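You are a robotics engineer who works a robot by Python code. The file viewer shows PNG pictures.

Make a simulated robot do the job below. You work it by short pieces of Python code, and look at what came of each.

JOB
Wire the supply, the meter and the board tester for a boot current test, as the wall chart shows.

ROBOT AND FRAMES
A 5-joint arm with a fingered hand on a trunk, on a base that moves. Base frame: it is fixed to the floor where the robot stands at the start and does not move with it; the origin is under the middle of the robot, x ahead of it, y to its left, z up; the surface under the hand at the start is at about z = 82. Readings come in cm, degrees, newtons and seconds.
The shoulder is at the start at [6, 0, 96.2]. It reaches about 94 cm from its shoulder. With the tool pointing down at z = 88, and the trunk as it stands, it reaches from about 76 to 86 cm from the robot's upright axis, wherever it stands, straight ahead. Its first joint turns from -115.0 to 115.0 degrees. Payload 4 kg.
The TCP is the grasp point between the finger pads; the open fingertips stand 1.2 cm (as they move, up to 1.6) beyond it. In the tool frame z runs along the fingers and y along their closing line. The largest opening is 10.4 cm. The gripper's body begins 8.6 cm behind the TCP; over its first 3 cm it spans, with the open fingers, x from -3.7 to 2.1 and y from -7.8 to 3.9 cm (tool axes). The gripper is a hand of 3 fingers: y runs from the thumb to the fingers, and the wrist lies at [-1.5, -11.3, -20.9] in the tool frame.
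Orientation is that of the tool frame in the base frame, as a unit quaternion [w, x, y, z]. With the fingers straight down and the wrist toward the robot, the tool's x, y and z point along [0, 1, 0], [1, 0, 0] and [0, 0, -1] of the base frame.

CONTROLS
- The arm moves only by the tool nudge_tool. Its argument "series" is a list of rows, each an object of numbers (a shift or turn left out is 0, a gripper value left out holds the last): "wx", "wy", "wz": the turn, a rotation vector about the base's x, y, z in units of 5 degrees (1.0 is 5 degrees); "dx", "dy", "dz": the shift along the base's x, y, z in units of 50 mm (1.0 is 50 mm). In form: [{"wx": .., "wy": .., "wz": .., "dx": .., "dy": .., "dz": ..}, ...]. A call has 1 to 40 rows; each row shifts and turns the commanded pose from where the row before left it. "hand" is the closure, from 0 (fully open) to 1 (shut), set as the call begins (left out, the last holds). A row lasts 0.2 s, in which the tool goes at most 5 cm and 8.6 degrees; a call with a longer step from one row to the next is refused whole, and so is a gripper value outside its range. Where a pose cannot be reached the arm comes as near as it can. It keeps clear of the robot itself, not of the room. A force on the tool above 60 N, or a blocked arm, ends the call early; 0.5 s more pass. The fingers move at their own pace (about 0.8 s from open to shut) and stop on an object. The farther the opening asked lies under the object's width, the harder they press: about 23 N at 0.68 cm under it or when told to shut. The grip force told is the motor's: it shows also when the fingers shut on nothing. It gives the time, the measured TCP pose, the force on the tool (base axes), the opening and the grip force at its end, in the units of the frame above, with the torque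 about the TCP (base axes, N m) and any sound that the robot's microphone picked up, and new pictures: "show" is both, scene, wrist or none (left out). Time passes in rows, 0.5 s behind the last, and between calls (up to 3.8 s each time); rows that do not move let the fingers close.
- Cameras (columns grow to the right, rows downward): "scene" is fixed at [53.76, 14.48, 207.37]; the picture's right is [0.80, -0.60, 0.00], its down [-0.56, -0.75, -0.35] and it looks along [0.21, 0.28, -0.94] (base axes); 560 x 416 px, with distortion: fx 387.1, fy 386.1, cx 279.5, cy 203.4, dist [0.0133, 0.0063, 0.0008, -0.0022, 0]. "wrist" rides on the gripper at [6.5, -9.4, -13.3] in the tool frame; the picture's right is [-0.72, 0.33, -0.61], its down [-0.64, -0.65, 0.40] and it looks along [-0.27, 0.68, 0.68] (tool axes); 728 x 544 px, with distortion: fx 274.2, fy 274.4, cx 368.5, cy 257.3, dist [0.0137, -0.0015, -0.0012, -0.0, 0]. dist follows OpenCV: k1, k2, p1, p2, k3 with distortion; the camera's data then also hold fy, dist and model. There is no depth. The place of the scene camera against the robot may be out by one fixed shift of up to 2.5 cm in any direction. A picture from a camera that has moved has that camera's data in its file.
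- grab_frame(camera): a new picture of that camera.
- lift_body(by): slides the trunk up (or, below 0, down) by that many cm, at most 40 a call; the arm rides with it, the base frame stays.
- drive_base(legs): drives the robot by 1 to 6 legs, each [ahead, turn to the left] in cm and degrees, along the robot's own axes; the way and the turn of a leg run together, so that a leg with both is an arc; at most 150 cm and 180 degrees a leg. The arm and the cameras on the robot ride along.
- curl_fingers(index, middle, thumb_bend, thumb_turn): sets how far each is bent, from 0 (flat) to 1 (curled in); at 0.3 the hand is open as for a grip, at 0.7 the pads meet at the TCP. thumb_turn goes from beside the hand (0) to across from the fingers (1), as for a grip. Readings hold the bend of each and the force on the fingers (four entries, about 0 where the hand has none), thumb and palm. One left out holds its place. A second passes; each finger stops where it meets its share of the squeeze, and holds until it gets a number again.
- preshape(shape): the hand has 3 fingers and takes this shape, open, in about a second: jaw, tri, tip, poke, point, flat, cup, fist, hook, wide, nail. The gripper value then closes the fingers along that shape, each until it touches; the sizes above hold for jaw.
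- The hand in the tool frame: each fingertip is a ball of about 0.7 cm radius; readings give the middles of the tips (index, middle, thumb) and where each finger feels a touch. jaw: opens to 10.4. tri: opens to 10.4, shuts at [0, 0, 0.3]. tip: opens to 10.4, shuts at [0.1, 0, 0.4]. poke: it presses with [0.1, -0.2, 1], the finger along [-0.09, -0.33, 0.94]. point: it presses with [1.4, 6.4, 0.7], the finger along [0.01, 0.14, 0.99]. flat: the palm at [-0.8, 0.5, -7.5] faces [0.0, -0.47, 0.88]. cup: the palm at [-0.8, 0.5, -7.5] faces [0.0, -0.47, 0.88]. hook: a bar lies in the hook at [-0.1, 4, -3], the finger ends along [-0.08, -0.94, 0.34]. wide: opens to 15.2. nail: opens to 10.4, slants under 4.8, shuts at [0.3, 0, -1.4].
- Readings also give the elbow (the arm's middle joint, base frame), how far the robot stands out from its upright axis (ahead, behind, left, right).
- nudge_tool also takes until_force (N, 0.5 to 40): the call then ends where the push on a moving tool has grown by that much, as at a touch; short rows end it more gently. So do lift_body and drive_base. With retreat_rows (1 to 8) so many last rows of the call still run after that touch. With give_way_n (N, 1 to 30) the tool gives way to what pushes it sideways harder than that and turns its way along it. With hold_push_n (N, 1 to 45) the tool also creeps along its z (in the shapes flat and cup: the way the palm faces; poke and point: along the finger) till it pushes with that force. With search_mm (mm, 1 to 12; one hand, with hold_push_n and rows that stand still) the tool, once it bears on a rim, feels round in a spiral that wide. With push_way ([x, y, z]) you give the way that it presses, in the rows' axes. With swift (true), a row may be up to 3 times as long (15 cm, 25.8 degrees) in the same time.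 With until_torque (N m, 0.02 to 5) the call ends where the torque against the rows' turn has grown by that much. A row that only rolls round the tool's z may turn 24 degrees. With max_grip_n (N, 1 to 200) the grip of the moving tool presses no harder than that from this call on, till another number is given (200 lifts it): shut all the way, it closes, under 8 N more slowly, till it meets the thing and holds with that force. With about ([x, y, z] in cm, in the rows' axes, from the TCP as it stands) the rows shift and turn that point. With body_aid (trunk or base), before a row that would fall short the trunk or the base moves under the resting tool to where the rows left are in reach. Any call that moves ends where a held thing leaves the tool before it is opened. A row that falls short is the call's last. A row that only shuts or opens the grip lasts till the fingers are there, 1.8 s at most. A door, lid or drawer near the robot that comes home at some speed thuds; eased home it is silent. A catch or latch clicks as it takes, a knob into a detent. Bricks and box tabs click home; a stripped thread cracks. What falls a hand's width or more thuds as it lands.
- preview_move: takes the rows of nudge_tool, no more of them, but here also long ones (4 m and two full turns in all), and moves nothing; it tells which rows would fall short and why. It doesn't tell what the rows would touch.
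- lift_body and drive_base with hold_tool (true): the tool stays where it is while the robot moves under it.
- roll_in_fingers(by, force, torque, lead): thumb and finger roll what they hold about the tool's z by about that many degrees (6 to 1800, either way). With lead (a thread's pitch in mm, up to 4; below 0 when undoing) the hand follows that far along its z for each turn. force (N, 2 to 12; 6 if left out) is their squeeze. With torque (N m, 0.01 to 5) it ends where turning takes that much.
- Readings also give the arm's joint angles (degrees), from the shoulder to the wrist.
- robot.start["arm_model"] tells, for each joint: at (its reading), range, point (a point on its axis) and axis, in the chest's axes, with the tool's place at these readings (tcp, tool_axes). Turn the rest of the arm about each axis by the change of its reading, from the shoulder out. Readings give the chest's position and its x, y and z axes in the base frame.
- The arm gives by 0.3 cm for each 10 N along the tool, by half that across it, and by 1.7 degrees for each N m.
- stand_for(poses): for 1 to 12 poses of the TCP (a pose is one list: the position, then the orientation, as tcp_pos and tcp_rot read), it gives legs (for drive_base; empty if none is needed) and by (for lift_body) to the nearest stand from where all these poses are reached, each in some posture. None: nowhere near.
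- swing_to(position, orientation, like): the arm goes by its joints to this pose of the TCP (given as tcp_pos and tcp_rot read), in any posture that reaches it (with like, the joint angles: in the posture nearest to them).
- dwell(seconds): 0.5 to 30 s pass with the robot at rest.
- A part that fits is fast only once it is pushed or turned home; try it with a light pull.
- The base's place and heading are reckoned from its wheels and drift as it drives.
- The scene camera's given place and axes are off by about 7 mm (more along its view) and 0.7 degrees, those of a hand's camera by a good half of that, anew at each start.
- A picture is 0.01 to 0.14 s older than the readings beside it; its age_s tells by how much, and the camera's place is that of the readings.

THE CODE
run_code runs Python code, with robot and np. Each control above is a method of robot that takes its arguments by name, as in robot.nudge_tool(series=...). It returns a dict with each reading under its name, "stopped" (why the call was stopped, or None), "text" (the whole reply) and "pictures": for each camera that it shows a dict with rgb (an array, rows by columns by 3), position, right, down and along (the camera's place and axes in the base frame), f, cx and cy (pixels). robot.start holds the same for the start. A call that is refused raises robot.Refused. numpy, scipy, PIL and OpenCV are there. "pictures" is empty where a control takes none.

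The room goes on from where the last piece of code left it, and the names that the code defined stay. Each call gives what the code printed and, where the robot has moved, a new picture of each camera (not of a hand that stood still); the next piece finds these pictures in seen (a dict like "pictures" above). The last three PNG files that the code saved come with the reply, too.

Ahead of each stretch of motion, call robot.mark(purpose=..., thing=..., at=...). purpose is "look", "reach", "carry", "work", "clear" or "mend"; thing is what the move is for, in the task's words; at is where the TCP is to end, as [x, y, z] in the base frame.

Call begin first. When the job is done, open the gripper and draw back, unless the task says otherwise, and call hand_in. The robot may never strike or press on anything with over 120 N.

Request:
begin()

```text
The code runs in /workdir/runs/start0.
time_s: 0.0
tcp_pos: [26.67, 58.81, 95.47]
tcp_rot: [-0.002, 0.183, 0.983, 0.0]
wrist_force: [0.0, 0.8, -0.1]
ft_torque: [0.02, 0.03, 0.03]
gripper_width: 10.4
grip_force: 0.0
shape: jaw
bend: [0.3, 0.3, 0.3, 0.97]
finger forces: [0.1, 0.0, 0.0, 0.0, 0.0, 0.0]
fingertips: [[0.65, 5.81, 0.29], [-1.09, 5.88, 0.45], [0.07, -5.88, 0.16]]
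joint angles: [-69.2, 22.9, 0.0, 88.9, 0.0, 31.2, 0.4]
elbow: [12.21, 15.43, 126.05]
trunk travel left (down, up): [-47.5, 51.5]
robot x, y, heading: [-0.11, 0.29, 0.0]
stands out: [31.3, 28.6, 65.9, 32.6]
chest position: [-0.06, 0.05, 96.28]
chest axes: [[1.0, 0.0, 0.0], [0.0, 1.0, -0.0002], [0.0, 0.0002, 1.0]]
at 0 s; pictures: scene, wrist
```

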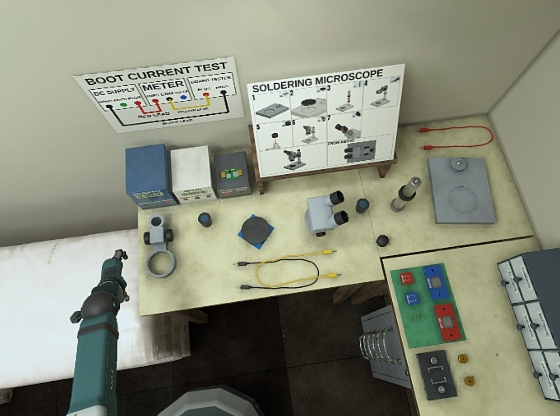

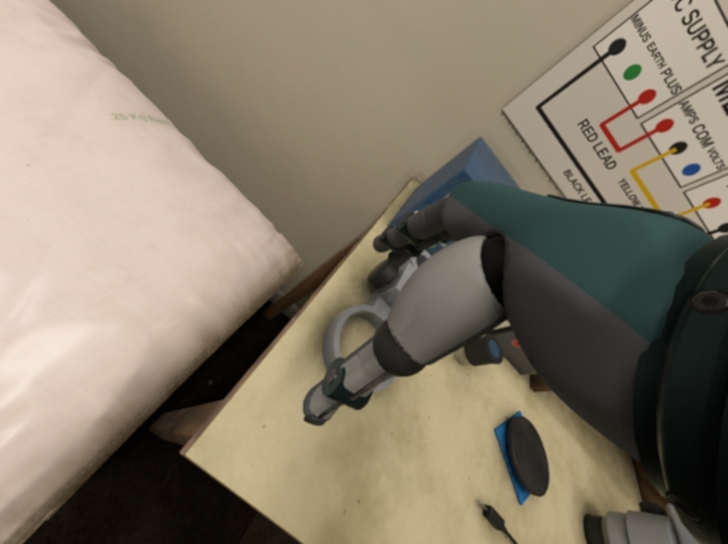

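```python
import numpy as np, cv2, json
from PIL import Image
s=robot.start
for k,v in s.items():
    if k!='pictures': print(k, v)
for c,p in s['pictures'].items():
    print(c,{k:v for k,v in p.items() if k!='rgb'})
def crop(rgb,x0,y0,x1,y1,sc,name):
    im=Image.fromarray(np.asarray(rgb).astype('uint8')).crop((x0,y0,x1,y1)).resize((int((x1-x0)*sc),int((y1-y0)*sc)),Image.BICUBIC); im.save(name)
S0=s['pictures']['scene'];W0=s['pictures']['wrist']
crop(S0['rgb'],60,45,270,225,5,'a.png')
crop(S0['rgb'],0,0,560,416,2.4,'b.png')
crop(W0['rgb'],480,0,728,260,4,'c.png')
```

```text
stopped None
text time_s: 0.0
tcp_pos: [26.67, 58.81, 95.47]
tcp_rot: [-0.002, 0.183, 0.983, 0.0]
wrist_force: [0.0, 0.8, -0.1]
ft_torque: [0.02, 0.03, 0.03]
gripper_width: 10.4
grip_force: 0.0
shape: jaw
bend: [0.3, 0.3, 0.3, 0.97]
finger forces: [0.1, 0.0, 0.0, 0.0, 0.0, 0.0]
fingertips: [[0.65, 5.81, 0.29], [-1.09, 5.88, 0.45], [0.07, -5.88, 0.16]]
joint angles: [-69.2, 22.9, 0.0, 88.9, 0.0, 31.2, 0.4]
elbow: [12.21, 15.43, 126.05]
trunk travel left (down, up): [-47.5, 51.5]
robot x, y, heading: [-0.11, 0.29, 0.0]
stands out: [31.3, 28.6, 65.9, 32.6]
chest position: [-0.06, 0.05, 96.28]
chest axes: [[1.0, 0.0, 0.0], [0.0, 1.0, -0.0002], [0.0, 0.0002, 1.0]]
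time_s 0.0
tcp_pos [26.67, 58.81, 95.47]
tcp_rot [-0.002, 0.183, 0.983, 0.0]
wrist_force [0.0, 0.8, -0.1]
ft_torque [0.02, 0.03, 0.03]
gripper_width 10.4
grip_force 0.0
shape jaw
bend [0.3, 0.3, 0.3, 0.97]
finger forces [0.1, 0.0, 0.0, 0.0, 0.0, 0.0]
fingertips [[0.65, 5.81, 0.29], [-1.09, 5.88, 0.45], [0.07, -5.88, 0.16]]
joint angles [-69.2, 22.9, 0.0, 88.9, 0.0, 31.2, 0.4]
elbow [12.21, 15.43, 126.05]
trunk travel left (down, up) [-47.5, 51.5]
robot x, y, heading [-0.11, 0.29, 0.0]
stands out [31.3, 28.6, 65.9, 32.6]
chest position [-0.06, 0.05, 96.28]
chest axes [[1.0, 0.0, 0.0], [0.0, 1.0, -0.0002], [0.0, 0.0002, 1.0]]
arm_model {'at': [-69.2, 22.94, 0.0, 88.88, 0.0, 31.18, 0.37], 'range': [[-112.0, 112.0], [-18.0, 155.0], [0.0, 0.0], [2.0, 147.0], [0.0, 0.0], [-115.0, 115.0], [-172.0, 172.0]], 'point': [[6.0, -0.02, -9.99], [6.0, -0.02, 0.01], [7.41, 3.69, 9.38], [11.92, 15.56, 29.81], [16.15, 26.7, 29.06], [24.1, 47.63, 20.1], [25.6, 51.57, 14.51]], 'axis': [[0.0, 0.0002, -1.0], [-0.9348, 0.3551, 0.0001], [0.0, 0.0, 0.0], [-0.9348, 0.3551, 0.0001], [0.0, 0.0, 0.0], [-0.9348, 0.3551, 0.0001], [0.2137, 0.5627, -0.7985]], 'slides': [False, False, False, False, False, False, False], 'tcp': [26.7, 58.8, -0.82], 'tool_axes': [[-0.933, 0.3598, 0.0039], [0.3598, 0.933, 0.0002], [-0.0036, 0.0016, -1.0]]}
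scene {'position': array([ 53.76,  14.48, 207.37]), 'right': array([ 0.7983, -0.6022,  0.    ]), 'down': array([-0.5643, -0.748 , -0.3493]), 'along': array([ 0.2104,  0.2789, -0.937 ]), 'f': 387.1, 'cx': 279.5, 'cy': 203.4, 'fy': 386.1, 'dist': array([ 0.0133,  0.0063,  0.0008, -0.0022,  0.    ]), 'model': 'radial', 'age_s': 0.043}
wrist {'position': array([ 17.32,  52.22, 108.58]), 'right': array([0.7908, 0.044 , 0.6103]), 'down': array([ 0.3607, -0.8393, -0.4067]), 'along': array([ 0.4944,  0.5419, -0.6797]), 'f': 274.2, 'cx': 368.5, 'cy': 257.3, 'fy': 274.4, 'dist': array([ 0.0137, -0.0015, -0.0012, -0.    ,  0.    ]), 'model': 'radial', 'age_s': 0.026}
at 0 s; pictures: a.png, b.png, c.png
```

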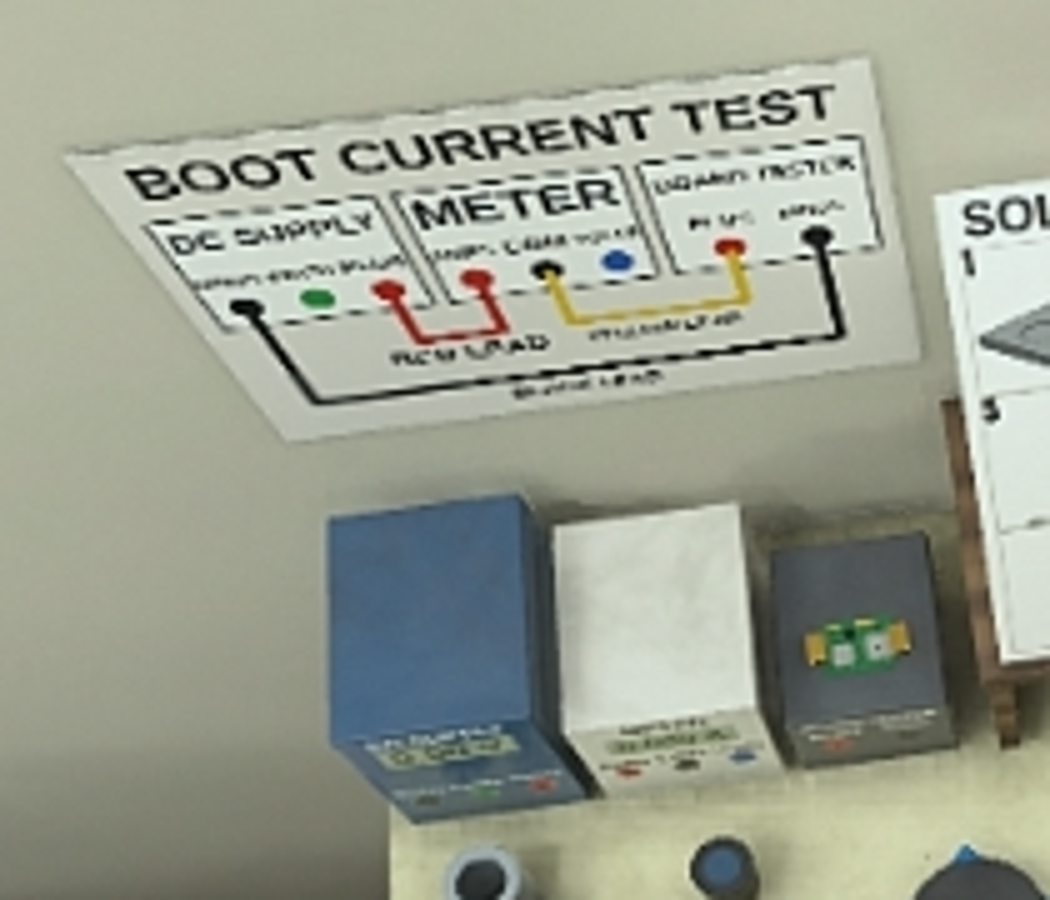

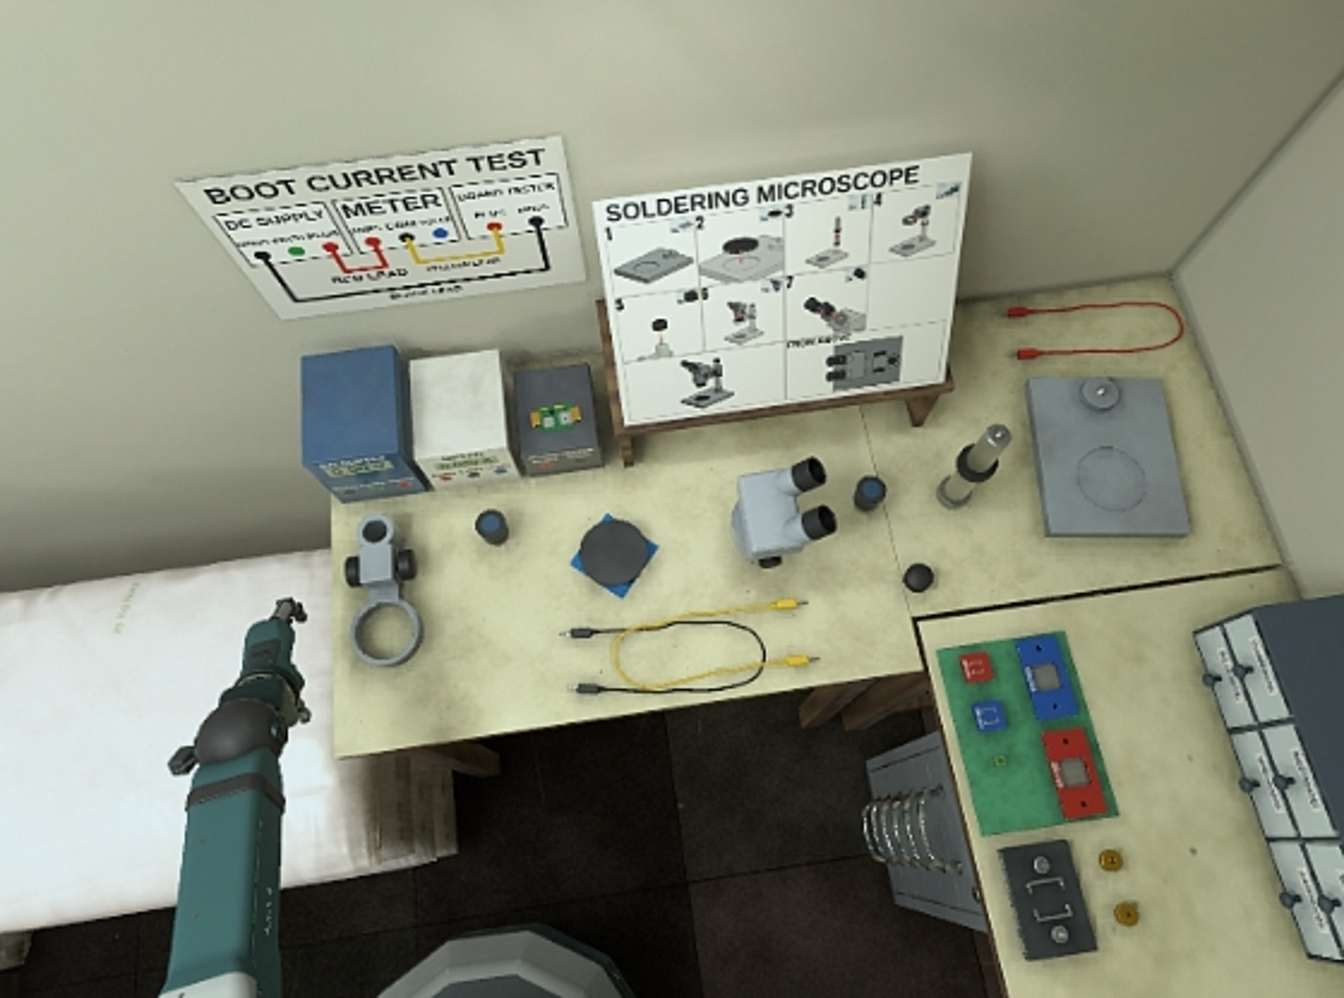

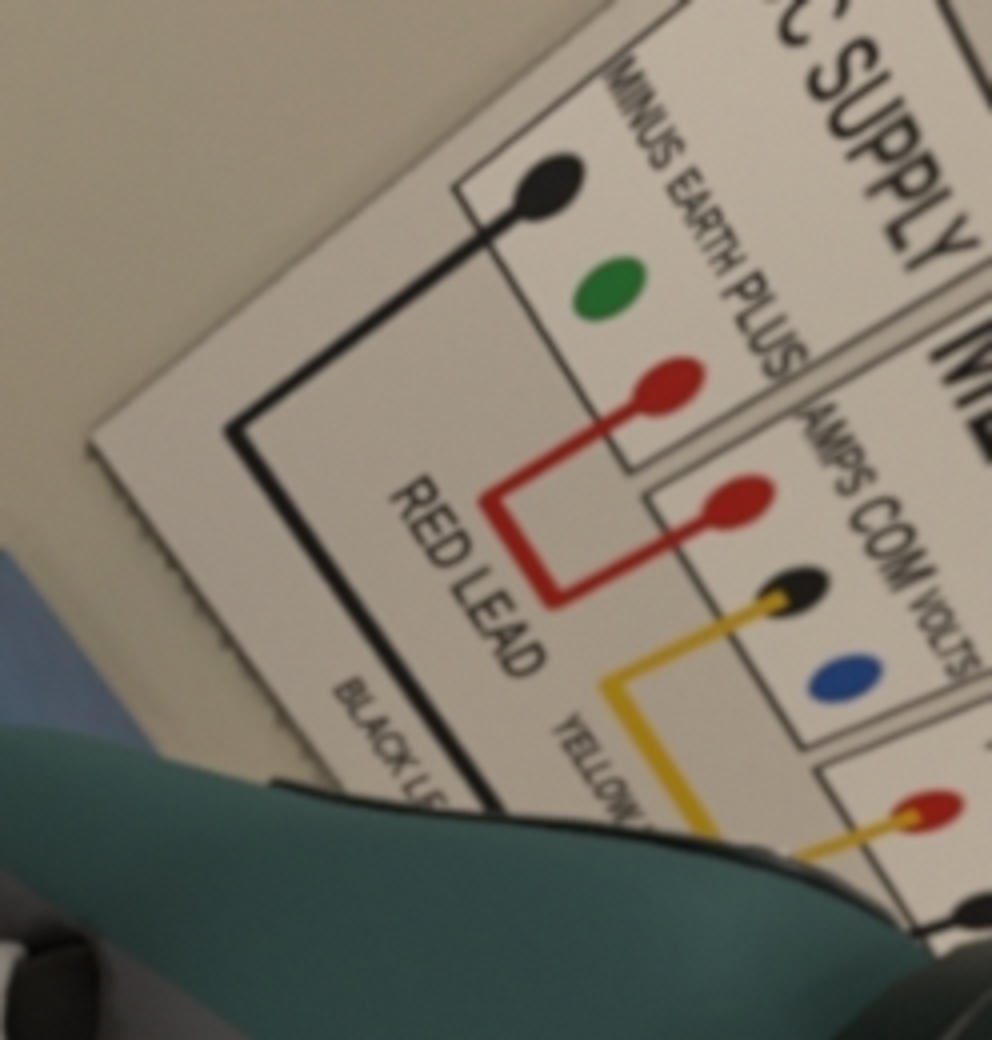

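```python
from scipy.spatial.transform import Rotation as Rot
np.set_printoptions(precision=2,suppress=True,linewidth=150)
def K(c): return np.array([[c['f'],0,c['cx']],[0,c.get('fy',c['f']),c['cy']],[0,0,1.]])
def Rc(c):
    M=np.array([c['right'],c['down'],c['along']],float).T
    U,_,V=np.linalg.svd(M); return U@V
def ray(c,u,v):
    p=cv2.undistortPoints(np.array([[[u,v]]],float),K(c),np.array(c['dist'],float))[0,0]
    d=Rc(c)@np.array([p[0],p[1],1]); return np.array(c['position'],float),d/np.linalg.norm(d)
def onz(c,u,v,z):
    o,d=ray(c,u,v); return o+d*(z-o[2])/d[2]
def onplane(c,u,v,p0,n):
    o,d=ray(c,u,v); return o+d*np.dot(np.array(p0)-o,n)/np.dot(d,n)
def proj(c,P):
    P=np.atleast_2d(np.array(P,float)); q=(P-np.array(c['position']))@Rc(c)
    return cv2.projectPoints(q,np.zeros(3),np.zeros(3),K(c),np.array(c['dist'],float))[0].reshape(-1,2)
def tri(obs):
    A=np.zeros((3,3));b=np.zeros(3);L=[]
    for c,u,v in obs:
        o,d=ray(c,u,v);M=np.eye(3)-np.outer(d,d);A+=M;b+=M@o;L.append((o,M))
    P=np.linalg.solve(A,b); return P,np.array([np.linalg.norm(M@(P-o)) for o,M in L])
from PIL import ImageDraw
def zoom(c,x0,y0,x1,y1,sc,name,pts=None,step=10,gamma=1.0):
    rgb=c['rgb'] if isinstance(c,dict) else c
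    a=np.asarray(rgb).astype(float)
    if gamma!=1: a=255*(a/255)**gamma
    im=Image.fromarray(a.astype('uint8')).crop((x0,y0,x1,y1)).resize((int((x1-x0)*sc),int((y1-y0)*sc)),Image.BICUBIC)
    d=ImageDraw.Draw(im)
    for x in range((x0//step+1)*step,x1,step):
        X=(x-x0+.5)*sc; d.line([X,0,X,6],fill=(255,0,255)); d.text((X+2,6),str(x),fill=(255,0,255))
    for y in range((y0//step+1)*step,y1,step):
        Y=(y-y0+.5)*sc; d.line([0,Y,6,Y],fill=(255,0,255)); d.text((8,Y-5),str(y),fill=(255,0,255))
    if pts is not None:
        for p in np.atleast_2d(pts):
            X=(p[0]-x0+.5)*sc;Y=(p[1]-y0+.5)*sc
            d.line([X-5,Y,X+5,Y],fill=(0,255,255));d.line([X,Y-5,X,Y+5],fill=(0,255,255))
    im.save(name)
    print(name,'px = (X/%g+%g, Y/%g+%g)'%(sc,x0-.5,sc,y0-.5))
print(tri([(S0,139.5,315.5),(W0,184,455)]))
print(tri([(S0,125.5,149),(W0,481,138)]))
print(tri([(S0,117,133),(W0,502,110)]))
zoom(S0,225,240,355,305,9,'a.png')
zoom(S0,400,110,520,170,9,'b.png')
zoom(S0,115,135,265,285,7,'c.png')
```

```text
(array([23.  , 50.16, 74.4 ]), array([0.14, 0.14]))
(array([49.28, 94.15, 95.94]), array([1.73, 1.73]))
(array([ 50.05,  97.8 , 100.08]), array([1.69, 1.69]))
a.png px = (X/9+224.5, Y/9+239.5)
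b.png px = (X/9+399.5, Y/9+109.5)
c.png px = (X/7+114.5, Y/7+134.5)
at 0 s; pictures: a.png, b.png, c.png
```

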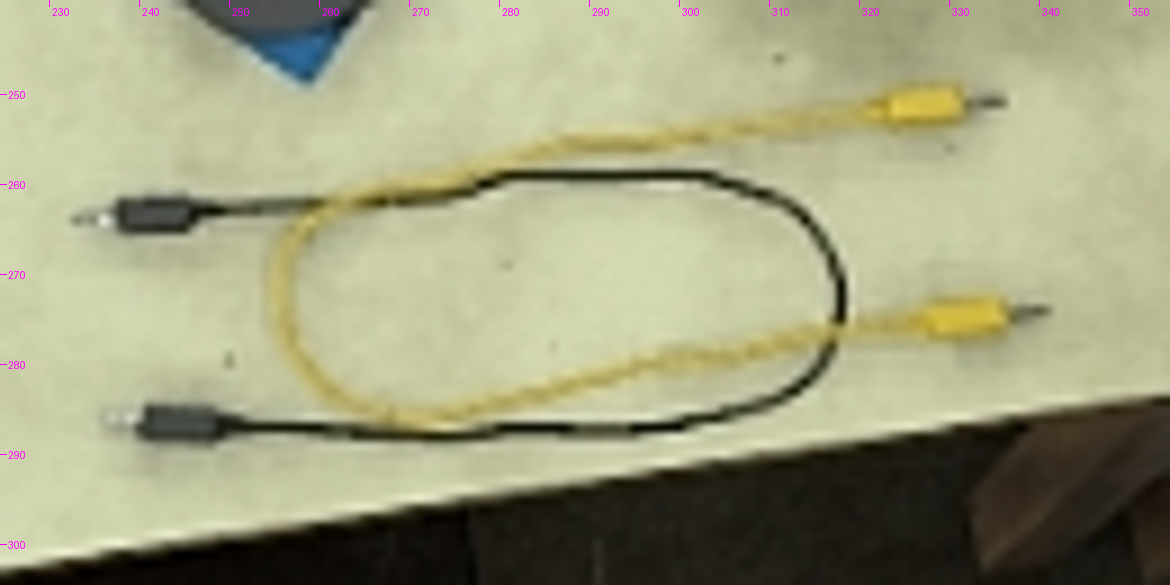

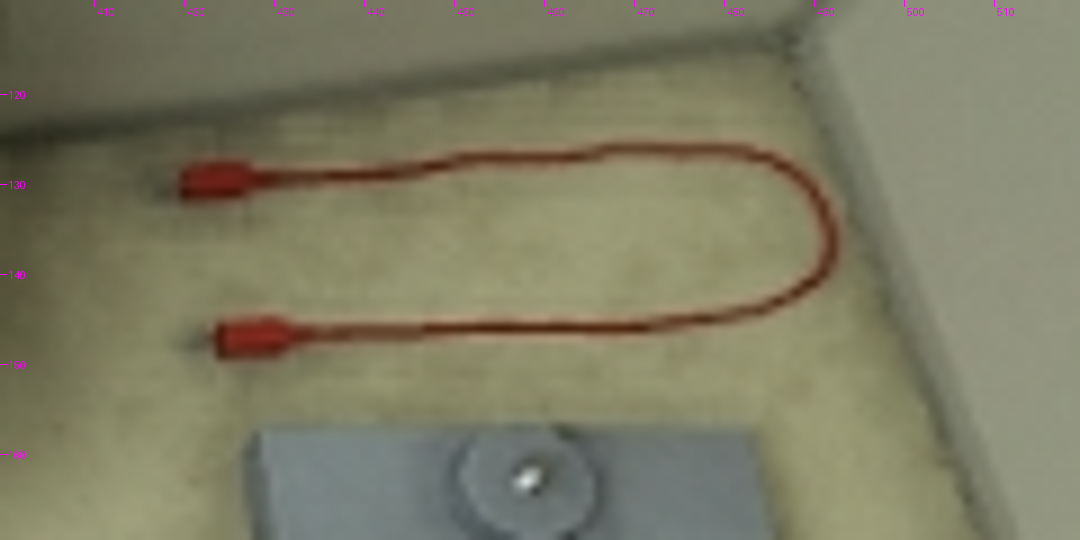

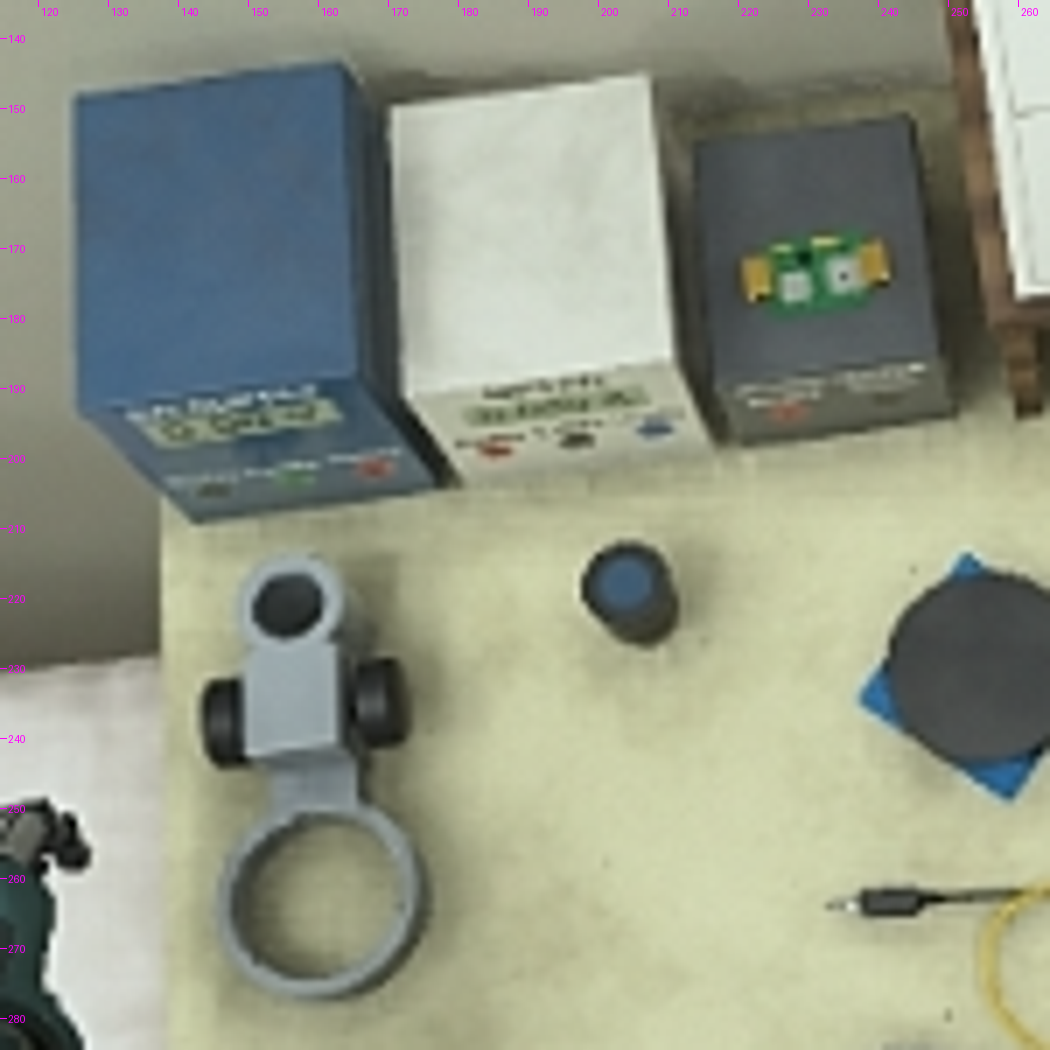

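```python
ZT=74.5
pts={'tblFL':(139.5,315.5),'tblFR':(383,279),'tblBL':(137.5,208),'corner':(488,114),'tbl2_a':(382,257),'tbl2_b':(418,415),'seamR':(534,236),
'supFL':(142,209),'supFR':(177,204),'metFL':(180.5,204),'metFR':(217,198.5),'tesFL':(219,198.5),'tesFR':(251,194),
'blkA_tip':(232.5,264),'blkA_f':(237.5,263.5),'blkA_b':(246,263),'blkB_f':(240,286.5),'blkB_b':(248.5,286.5),
'yelA_f':(331.5,251),'yelA_b':(323,251.5),'yelA_tip':(336,250.7),'yelB_f':(336.5,274.3),'yelB_b':(327.5,275),
'redA_f':(419.5,130),'redA_b':(427.5,129.5),'redB_f':(423.5,147.3),'redB_b':(431.5,147),'redloop':(492,136),'eye':(206,221),'backwall':(400,124.5),'backwall2':(230,147.5)}
for k,(u,v) in pts.items(): print(k,onz(S0,u,v,ZT))
def topview(c,z,x0,x1,y0,y1,sc,name):
    xs=np.arange(x0,x1,1/sc);ys=np.arange(y1,y0,-1/sc)
    X,Y=np.meshgrid(xs,ys);P=np.stack([X.ravel(),Y.ravel(),np.full(X.size,z)],1)
    uv=proj(c,P).astype('float32').reshape(X.shape+(2,))
    im=Image.fromarray(cv2.remap(np.asarray(c['rgb']).astype('uint8'),uv[...,0],uv[...,1],cv2.INTER_CUBIC))
    d=ImageDraw.Draw(im)
    for x in range(int(np.ceil(x0/10))*10,int(x1),10):
        for y in range(int(np.ceil(y0/10))*10,int(y1),10):
            a=(x-x0)*sc;b=(y1-y)*sc;d.line([a-2,b,a+2,b],fill=(255,0,255));d.line([a,b-2,a,b+2],fill=(255,0,255))
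        d.text(((x-x0)*sc,2),str(x),fill=(255,0,255))
    for y in range(int(np.ceil(y0/10))*10,int(y1),10): d.text((2,(y1-y)*sc),str(y),fill=(255,0,255))
    im.save(name)
topview(S0,ZT,-30,190,-70,130,5.5,'a.png')
topview(S0,0,-60,190,-90,130,4.5,'b.png')
```

```text
tblFL [23.11 50.24 74.5 ]
tblFR [95.2  10.72 74.5 ]
tblBL [41.36 83.67 74.5 ]
corner [173.3   34.32  74.5 ]
tbl2_a [100.09  16.58  74.5 ]
tbl2_b [ 75.9  -25.96  74.5 ]
seamR [148.16 -10.08  74.5 ]
supFL [42.46 82.35 74.5 ]
supFR [53.58 76.39 74.5 ]
metFL [54.59 75.62 74.5 ]
metFR [66.42 69.4  74.5 ]
tesFL [67.   68.96 74.5 ]
tesFR [77.43 63.34 74.5 ]
blkA_tip [57.14 45.91 74.5 ]
blkA_f [58.61 45.02 74.5 ]
blkA_b [61.06 43.39 74.5 ]
blkB_f [54.8  38.04 74.5 ]
blkB_b [57.09 36.3  74.5 ]
yelA_f [87.4  28.82 74.5 ]
yelA_b [84.91 30.47 74.5 ]
yelA_tip [88.73 27.95 74.5 ]
yelB_f [83.55 21.5  74.5 ]
yelB_b [80.93 23.17 74.5 ]
redA_f [146.33  45.49  74.5 ]
redA_b [149.01  43.76  74.5 ]
redB_f [142.15  38.99  74.5 ]
redB_b [144.71  37.22  74.5 ]
redloop [166.99  26.48  74.5 ]
eye [58.42 64.54 74.5 ]
backwall [141.93  51.96  74.5 ]
backwall2 [82.25 84.03 74.5 ]
at 0 s; pictures: a.png, b.png
```

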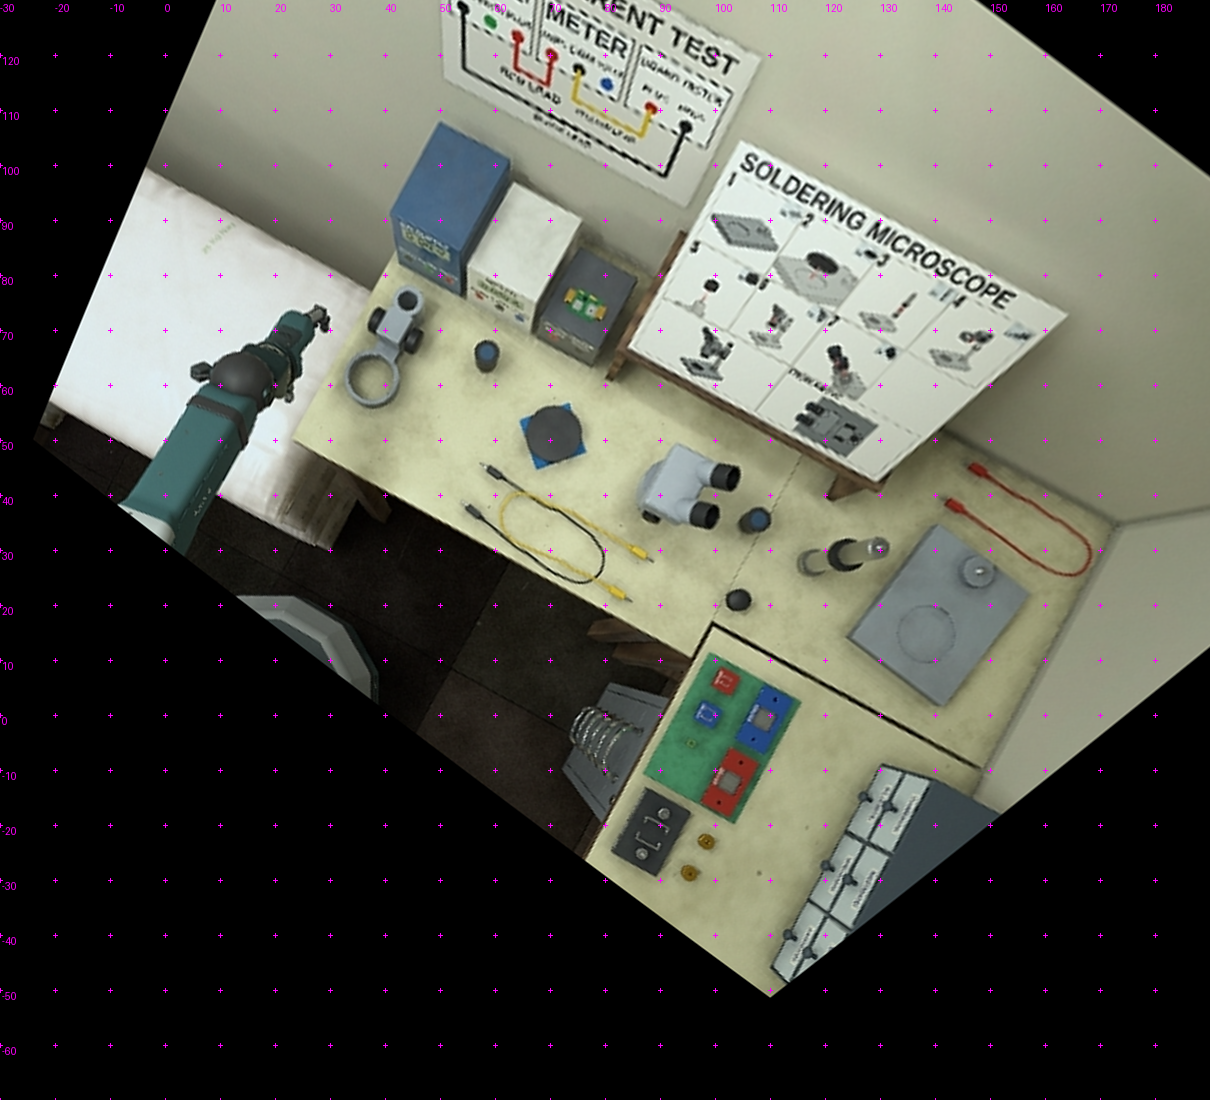

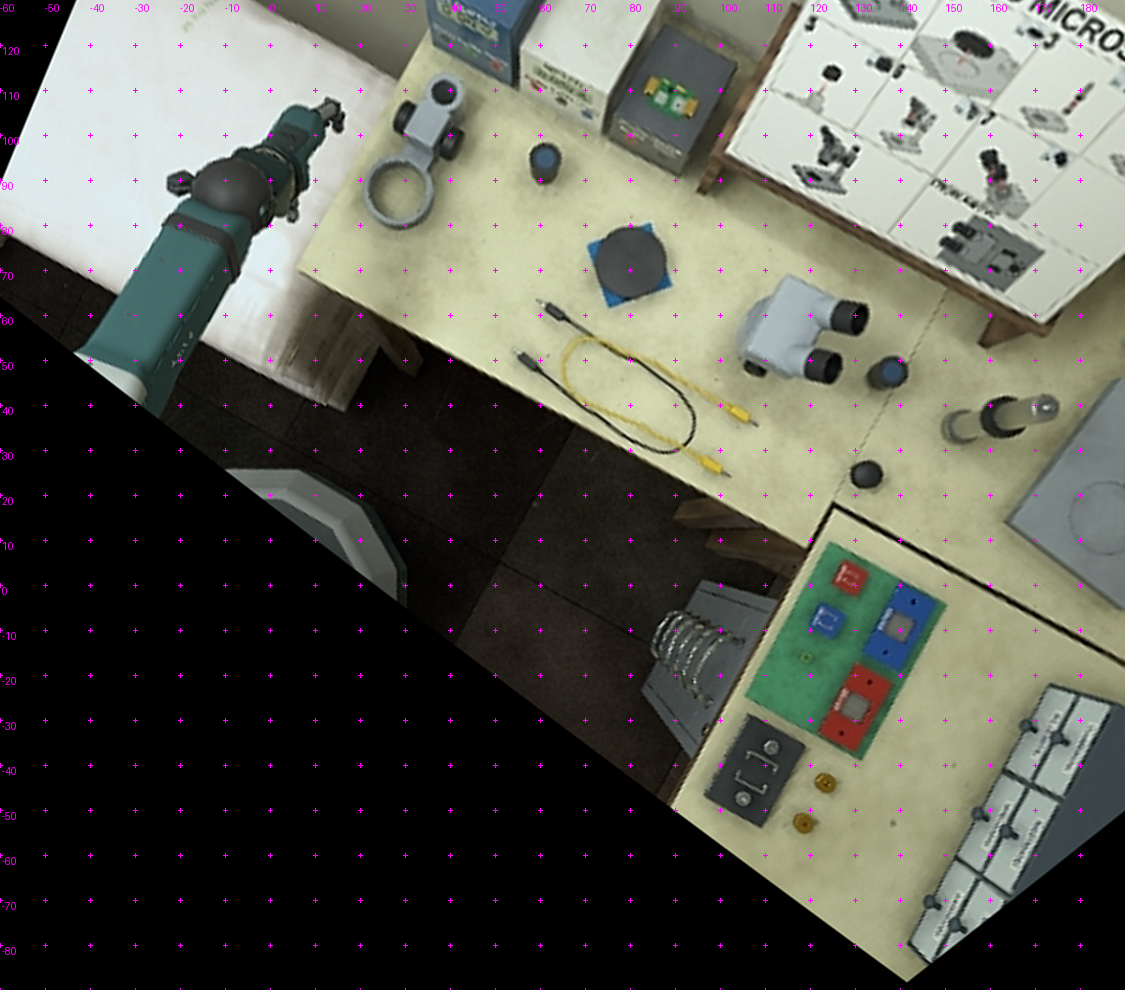

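```python
ang=np.radians(-28.7)
EU=np.array([np.cos(ang),np.sin(ang),0]);EV=np.array([-np.sin(ang),np.cos(ang),0]);EZ=np.array([0,0,1.])
RM=np.array([EU,EV,EZ]).T
def toR(P): return np.array(P)@RM
def toB(P): return np.array(P)@RM.T
for k,(u,v) in pts.items(): print(k,toR(onz(S0,u,v,ZT)))
def z7(X,Y): return X/7+114.5,Y/7+134.5
pp=toB([0,92.7,0])
for k,(X,Y) in {'supTL':(77,410),'supTR':(358,377),'metTL':(407,397),'metTR':(675,360),'tesTL':(715,385),'tesTR':(940,355),'sM':(213,489),'sE':(295,479),'sP':(375,468),'mA':(495,449),'mC':(576,440),'mV':(655,429),'tP':(789,411),'tM':(886,399)}.items():
    print(k,toR(onplane(S0,*z7(X,Y),pp,EV)))
for z in [76,78,80,82,84]:
    print(z,'eye top',toR(onz(S0,*z7(626,582),z)),'bracket collar',toR(onz(S0,*z7(290,604),z)),'rear',toR(onz(S0,*z7(295,555),z)))
print('eye base',toR(onz(S0,*z7(643,612),ZT)))
print('legs',toR(onz(S0,207,322,0)),toR(onz(S0,334,303,0)),toR(onz(S0,351,305,0)),toR(onz(S0,361,318,0)),toR(onz(S0,374,376,0)),toR(onz(S0,190,356,0)))
print(tri([(S0,*z7(290,604)),(W0,408,262)]), tri([(S0,*z7(626,582)),(W0,495,348)]))
zoom(W0,300,160,560,420,4,'a.png',step=20,gamma=.8)
zoom(S0,140,270,440,416,4,'b.png',step=20,gamma=.6)
```

```text
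tblFL [-3.86 55.17 74.5 ]
tblFR [78.35 55.11 74.5 ]
tblBL [-3.9  93.25 74.5 ]
corner [135.53 113.33  74.5 ]
tbl2_a [79.83 62.61 74.5 ]
tbl2_b [79.04 13.68 74.5 ]
seamR [134.8   62.31  74.5 ]
supFL [-2.3  92.62 74.5 ]
supFR [10.31 92.73 74.5 ]
metFL [11.57 92.55 74.5 ]
metFR [24.93 92.77 74.5 ]
tesFL [25.65 92.66 74.5 ]
tesFR [37.5  92.74 74.5 ]
blkA_tip [28.07 67.71 74.5 ]
blkA_f [29.8  67.63 74.5 ]
blkA_b [32.72 67.38 74.5 ]
blkB_f [29.8  59.68 74.5 ]
blkB_b [32.64 59.26 74.5 ]
yelA_f [62.82 67.25 74.5 ]
yelA_b [59.84 67.5  74.5 ]
yelA_tip [64.4  67.12 74.5 ]
yelB_f [62.96 58.98 74.5 ]
yelB_b [59.86 59.19 74.5 ]
redA_f [106.51 110.18  74.5 ]
redA_b [109.69 109.94  74.5 ]
redB_f [105.96 102.46  74.5 ]
redB_b [109.06 102.14  74.5 ]
redloop [133.76 103.42  74.5 ]
eye [20.25 84.66 74.5 ]
backwall [ 99.54 113.74  74.5 ]
backwall2 [ 31.79 113.21  74.5 ]
supTL [-2.54 92.7  89.89]
supTR [10.29 92.7  89.43]
metTL [11.79 92.7  86.41]
metTR [24.7  92.7  86.58]
tesTL [26.07 92.7  82.93]
tesTR [37.3  92.7  82.92]
sM [-0.04 92.7  78.27]
sE [ 4.03 92.7  78.14]
sP [ 8.06 92.7  78.18]
mA [14.22 92.7  78.55]
mC [18.27 92.7  78.31]
mV [22.31 92.7  78.36]
tP [29.17 92.7  78.36]
tM [34.16 92.7  78.22]
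76 eye top [19.84 85.51 76.  ] bracket collar [ 2.94 86.81 76.  ] rear [ 3.28 89.42 76.  ]
78 eye top [20.15 84.79 78.  ] bracket collar [ 3.51 86.07 78.  ] rear [ 3.85 88.64 78.  ]
80 eye top [20.46 84.08 80.  ] bracket collar [ 4.08 85.34 80.  ] rear [ 4.41 87.87 80.  ]
82 eye top [20.77 83.36 82.  ] bracket collar [ 4.64 84.6  82.  ] rear [ 4.97 87.09 82.  ]
84 eye top [21.08 82.65 84.  ] bracket collar [ 5.21 83.87 84.  ] rear [ 5.53 86.32 84.  ]
eye base [20.35 84.29 74.5 ]
legs [ 5.36 56.17  0.  ] [71.5  55.96  0.  ] [80.06 53.69  0.  ] [83.79 46.58  0.  ] [84.13 19.06  0.  ] [-4.2  41.29  0.  ]
(array([44.11, 73.58, 82.33]), array([1.69, 1.69])) (array([58.03, 62.93, 85.97]), array([1.24, 1.24]))
a.png px = (X/4+299.5, Y/4+159.5)
b.png px = (X/4+139.5, Y/4+269.5)
at 0 s; pictures: a.png, b.png
```

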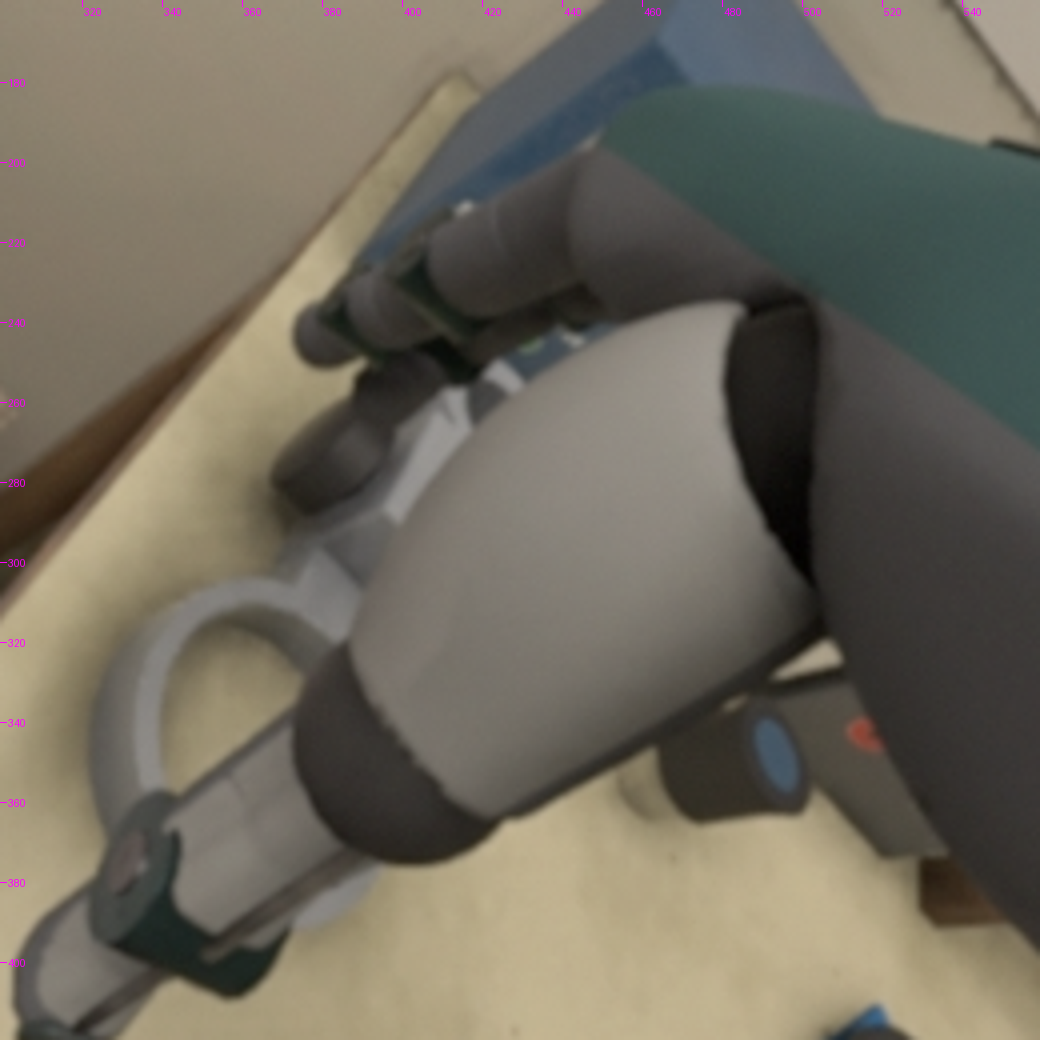

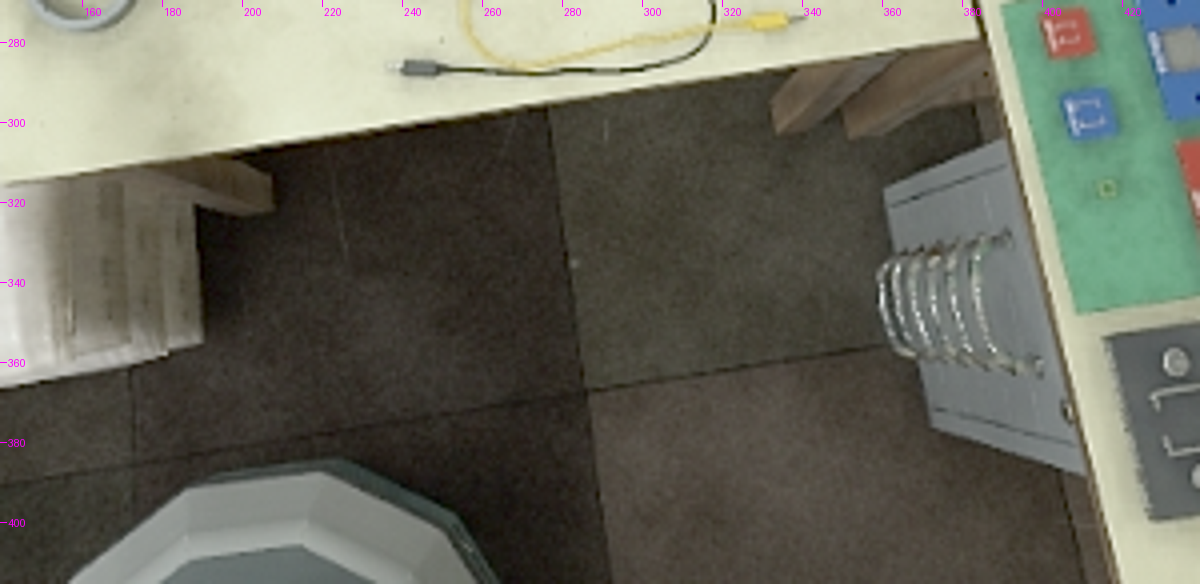

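```python
def q2R(q): return Rot.from_quat([q[1],q[2],q[3],q[0]]).as_matrix()
def R2q(R):
    q=Rot.from_matrix(R).as_quat(); return [float(q[3]),float(q[0]),float(q[1]),float(q[2])]
def camT(c,r):
    R=q2R(r['tcp_rot']);p=np.array(r['tcp_pos'])
    d=dict(c);d['position']=R.T@(np.array(c['position'])-p)
    for k in('right','down','along'): d[k]=R.T@np.array(c[k])
    return d
WT=camT(W0,s);print({k:WT[k] for k in('position','right','down','along')})
print(proj(WT,s['fingertips']),proj(WT,[0,0,0]))
for nm,u,v,x in [('itip',381,242,.65),('ij1',386,238,.7),('ij2',405,228,.8),('ik',447,215,1),('ttip',313,408,0),('tj',345,385,0),('tball',400,349,0),('tbase',497,275,0)]:
    print(nm,onplane(WT,u,v,[x,0,0],[1,0,0]))
fr=[robot.grab_frame(camera='scene') for i in range(12)]
print(fr[0].keys())
```

```text
{'position': array([  6.4 ,  -9.52, -13.08]), 'right': array([-0.72,  0.33, -0.61]), 'down': array([-0.64, -0.65,  0.4 ]), 'along': array([-0.27,  0.68,  0.68])}
[[380.55 245.35]
 [395.05 260.  ]
 [318.85 404.15]] [[363.41 308.21]]
itip [0.65 6.38 0.49]
ij1 [ 0.7   6.34 -0.17]
ij2 [ 0.8   5.54 -2.62]
ik [ 1.    3.08 -6.75]
ttip [ 0.   -6.01  0.74]
tj [ 0.   -5.05 -1.43]
tball [ 0.   -3.82 -4.66]
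tbase [ 0.   -1.66 -8.94]
dict_keys(['stopped', 'text', 'taken', 'pictures'])
at 0 s; pictures: none, as the robot has not moved
```

```python
avg=np.mean([f['pictures']['scene']['rgb'].astype(float) for f in fr],0)
print(np.std([f['pictures']['scene']['rgb'].astype(float) for f in fr],0).mean())
SA=dict(S0);SA['rgb']=avg
zoom(SA,200,140,290,230,11,'a.png',gamma=.8)
zoom(SA,130,185,220,285,10,'b.png',gamma=.8)
am=s['arm_model']
AT=np.array(am['at']);PT=np.array(am['point']);AX=np.array(am['axis']);T0=np.array(am['tcp']);R0=np.array(am['tool_axes']).T
def fk(q,links=False):
    R=np.eye(3);t=np.zeros(3);L=[]
    for i in range(7):
        L.append(R@PT[i]+t)
        if np.linalg.norm(AX[i])<.5: continue
        Ri=Rot.from_rotvec(AX[i]/np.linalg.norm(AX[i])*np.radians(q[i]-AT[i])).as_matrix()
        t=t+R@(PT[i]-Ri@PT[i]);R=R@Ri
    return (R@T0+t,R@R0,L) if links else (R@T0+t,R@R0)
AROLL=R0.T@AX[6];AROLL/=np.linalg.norm(AROLL);WR=R0.T@(PT[5]-T0)
print('roll axis',AROLL,'wrist',WR,'j7',R0.T@(PT[6]-T0))
print(fk([0,0,0,0,0,0,0],True))
def tool_from(p,theta,delta,side):
    # p: pin direction (horizontal), side=+1: pin=+x ; delta: dip of the finger side
    p=np.array(p,float);p/=np.linalg.norm(p)
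    y0=np.cross(-EZ,side*p);y0/=np.linalg.norm(y0);dn=np.cross(side*p,y0)
    d=np.radians(delta);t=np.radians(theta)
    y=np.cos(d)*y0+np.sin(d)*dn; m=np.cross(side*p,y)
    z=np.cos(t)*m+np.sin(t)*p; x=np.cross(y,z)
    return np.array([x,y,z]).T
pr=toB([107.8,102.3,75.8])
for th in(-25,-30,-35,-40):
    R=tool_from(toB([-1,.1,0]),th,0,1)
    r=robot.stand_for(poses=[list(map(float,pr))+R2q(R)])
    print(th,r['text'])
```

```text
0.7170299596256846
a.png px = (X/11+199.5, Y/11+139.5)
b.png px = (X/10+129.5, Y/10+184.5)
roll axis [-0.   0.6  0.8] wrist [ -1.51 -11.35 -20.93] j7 [ -1.52  -7.14 -15.34]
(array([ 9.54,  1.47, 92.95]), array([[ 0. , -0.8,  0.6],
       [ 1. , -0. , -0. ],
       [ 0. ,  0.6,  0.8]]), [array([ 6.  , -0.02, -9.99]), array([ 6.  , -0.02,  0.01]), array([ 6.01, -0.02, 10.19]), array([ 9.74, -0.03, 33.95]), array([ 6.01, -0.03, 45.29]), array([ 6.01, -0.03, 69.41]), array([ 6.01, -0.04, 76.41])])
-25 legs: None
by: None
-30 legs: None
by: None
-35 legs: None
by: None
-40 legs: None
by: None
at 0 s; pictures: scene, wrist, a.png, b.png
```

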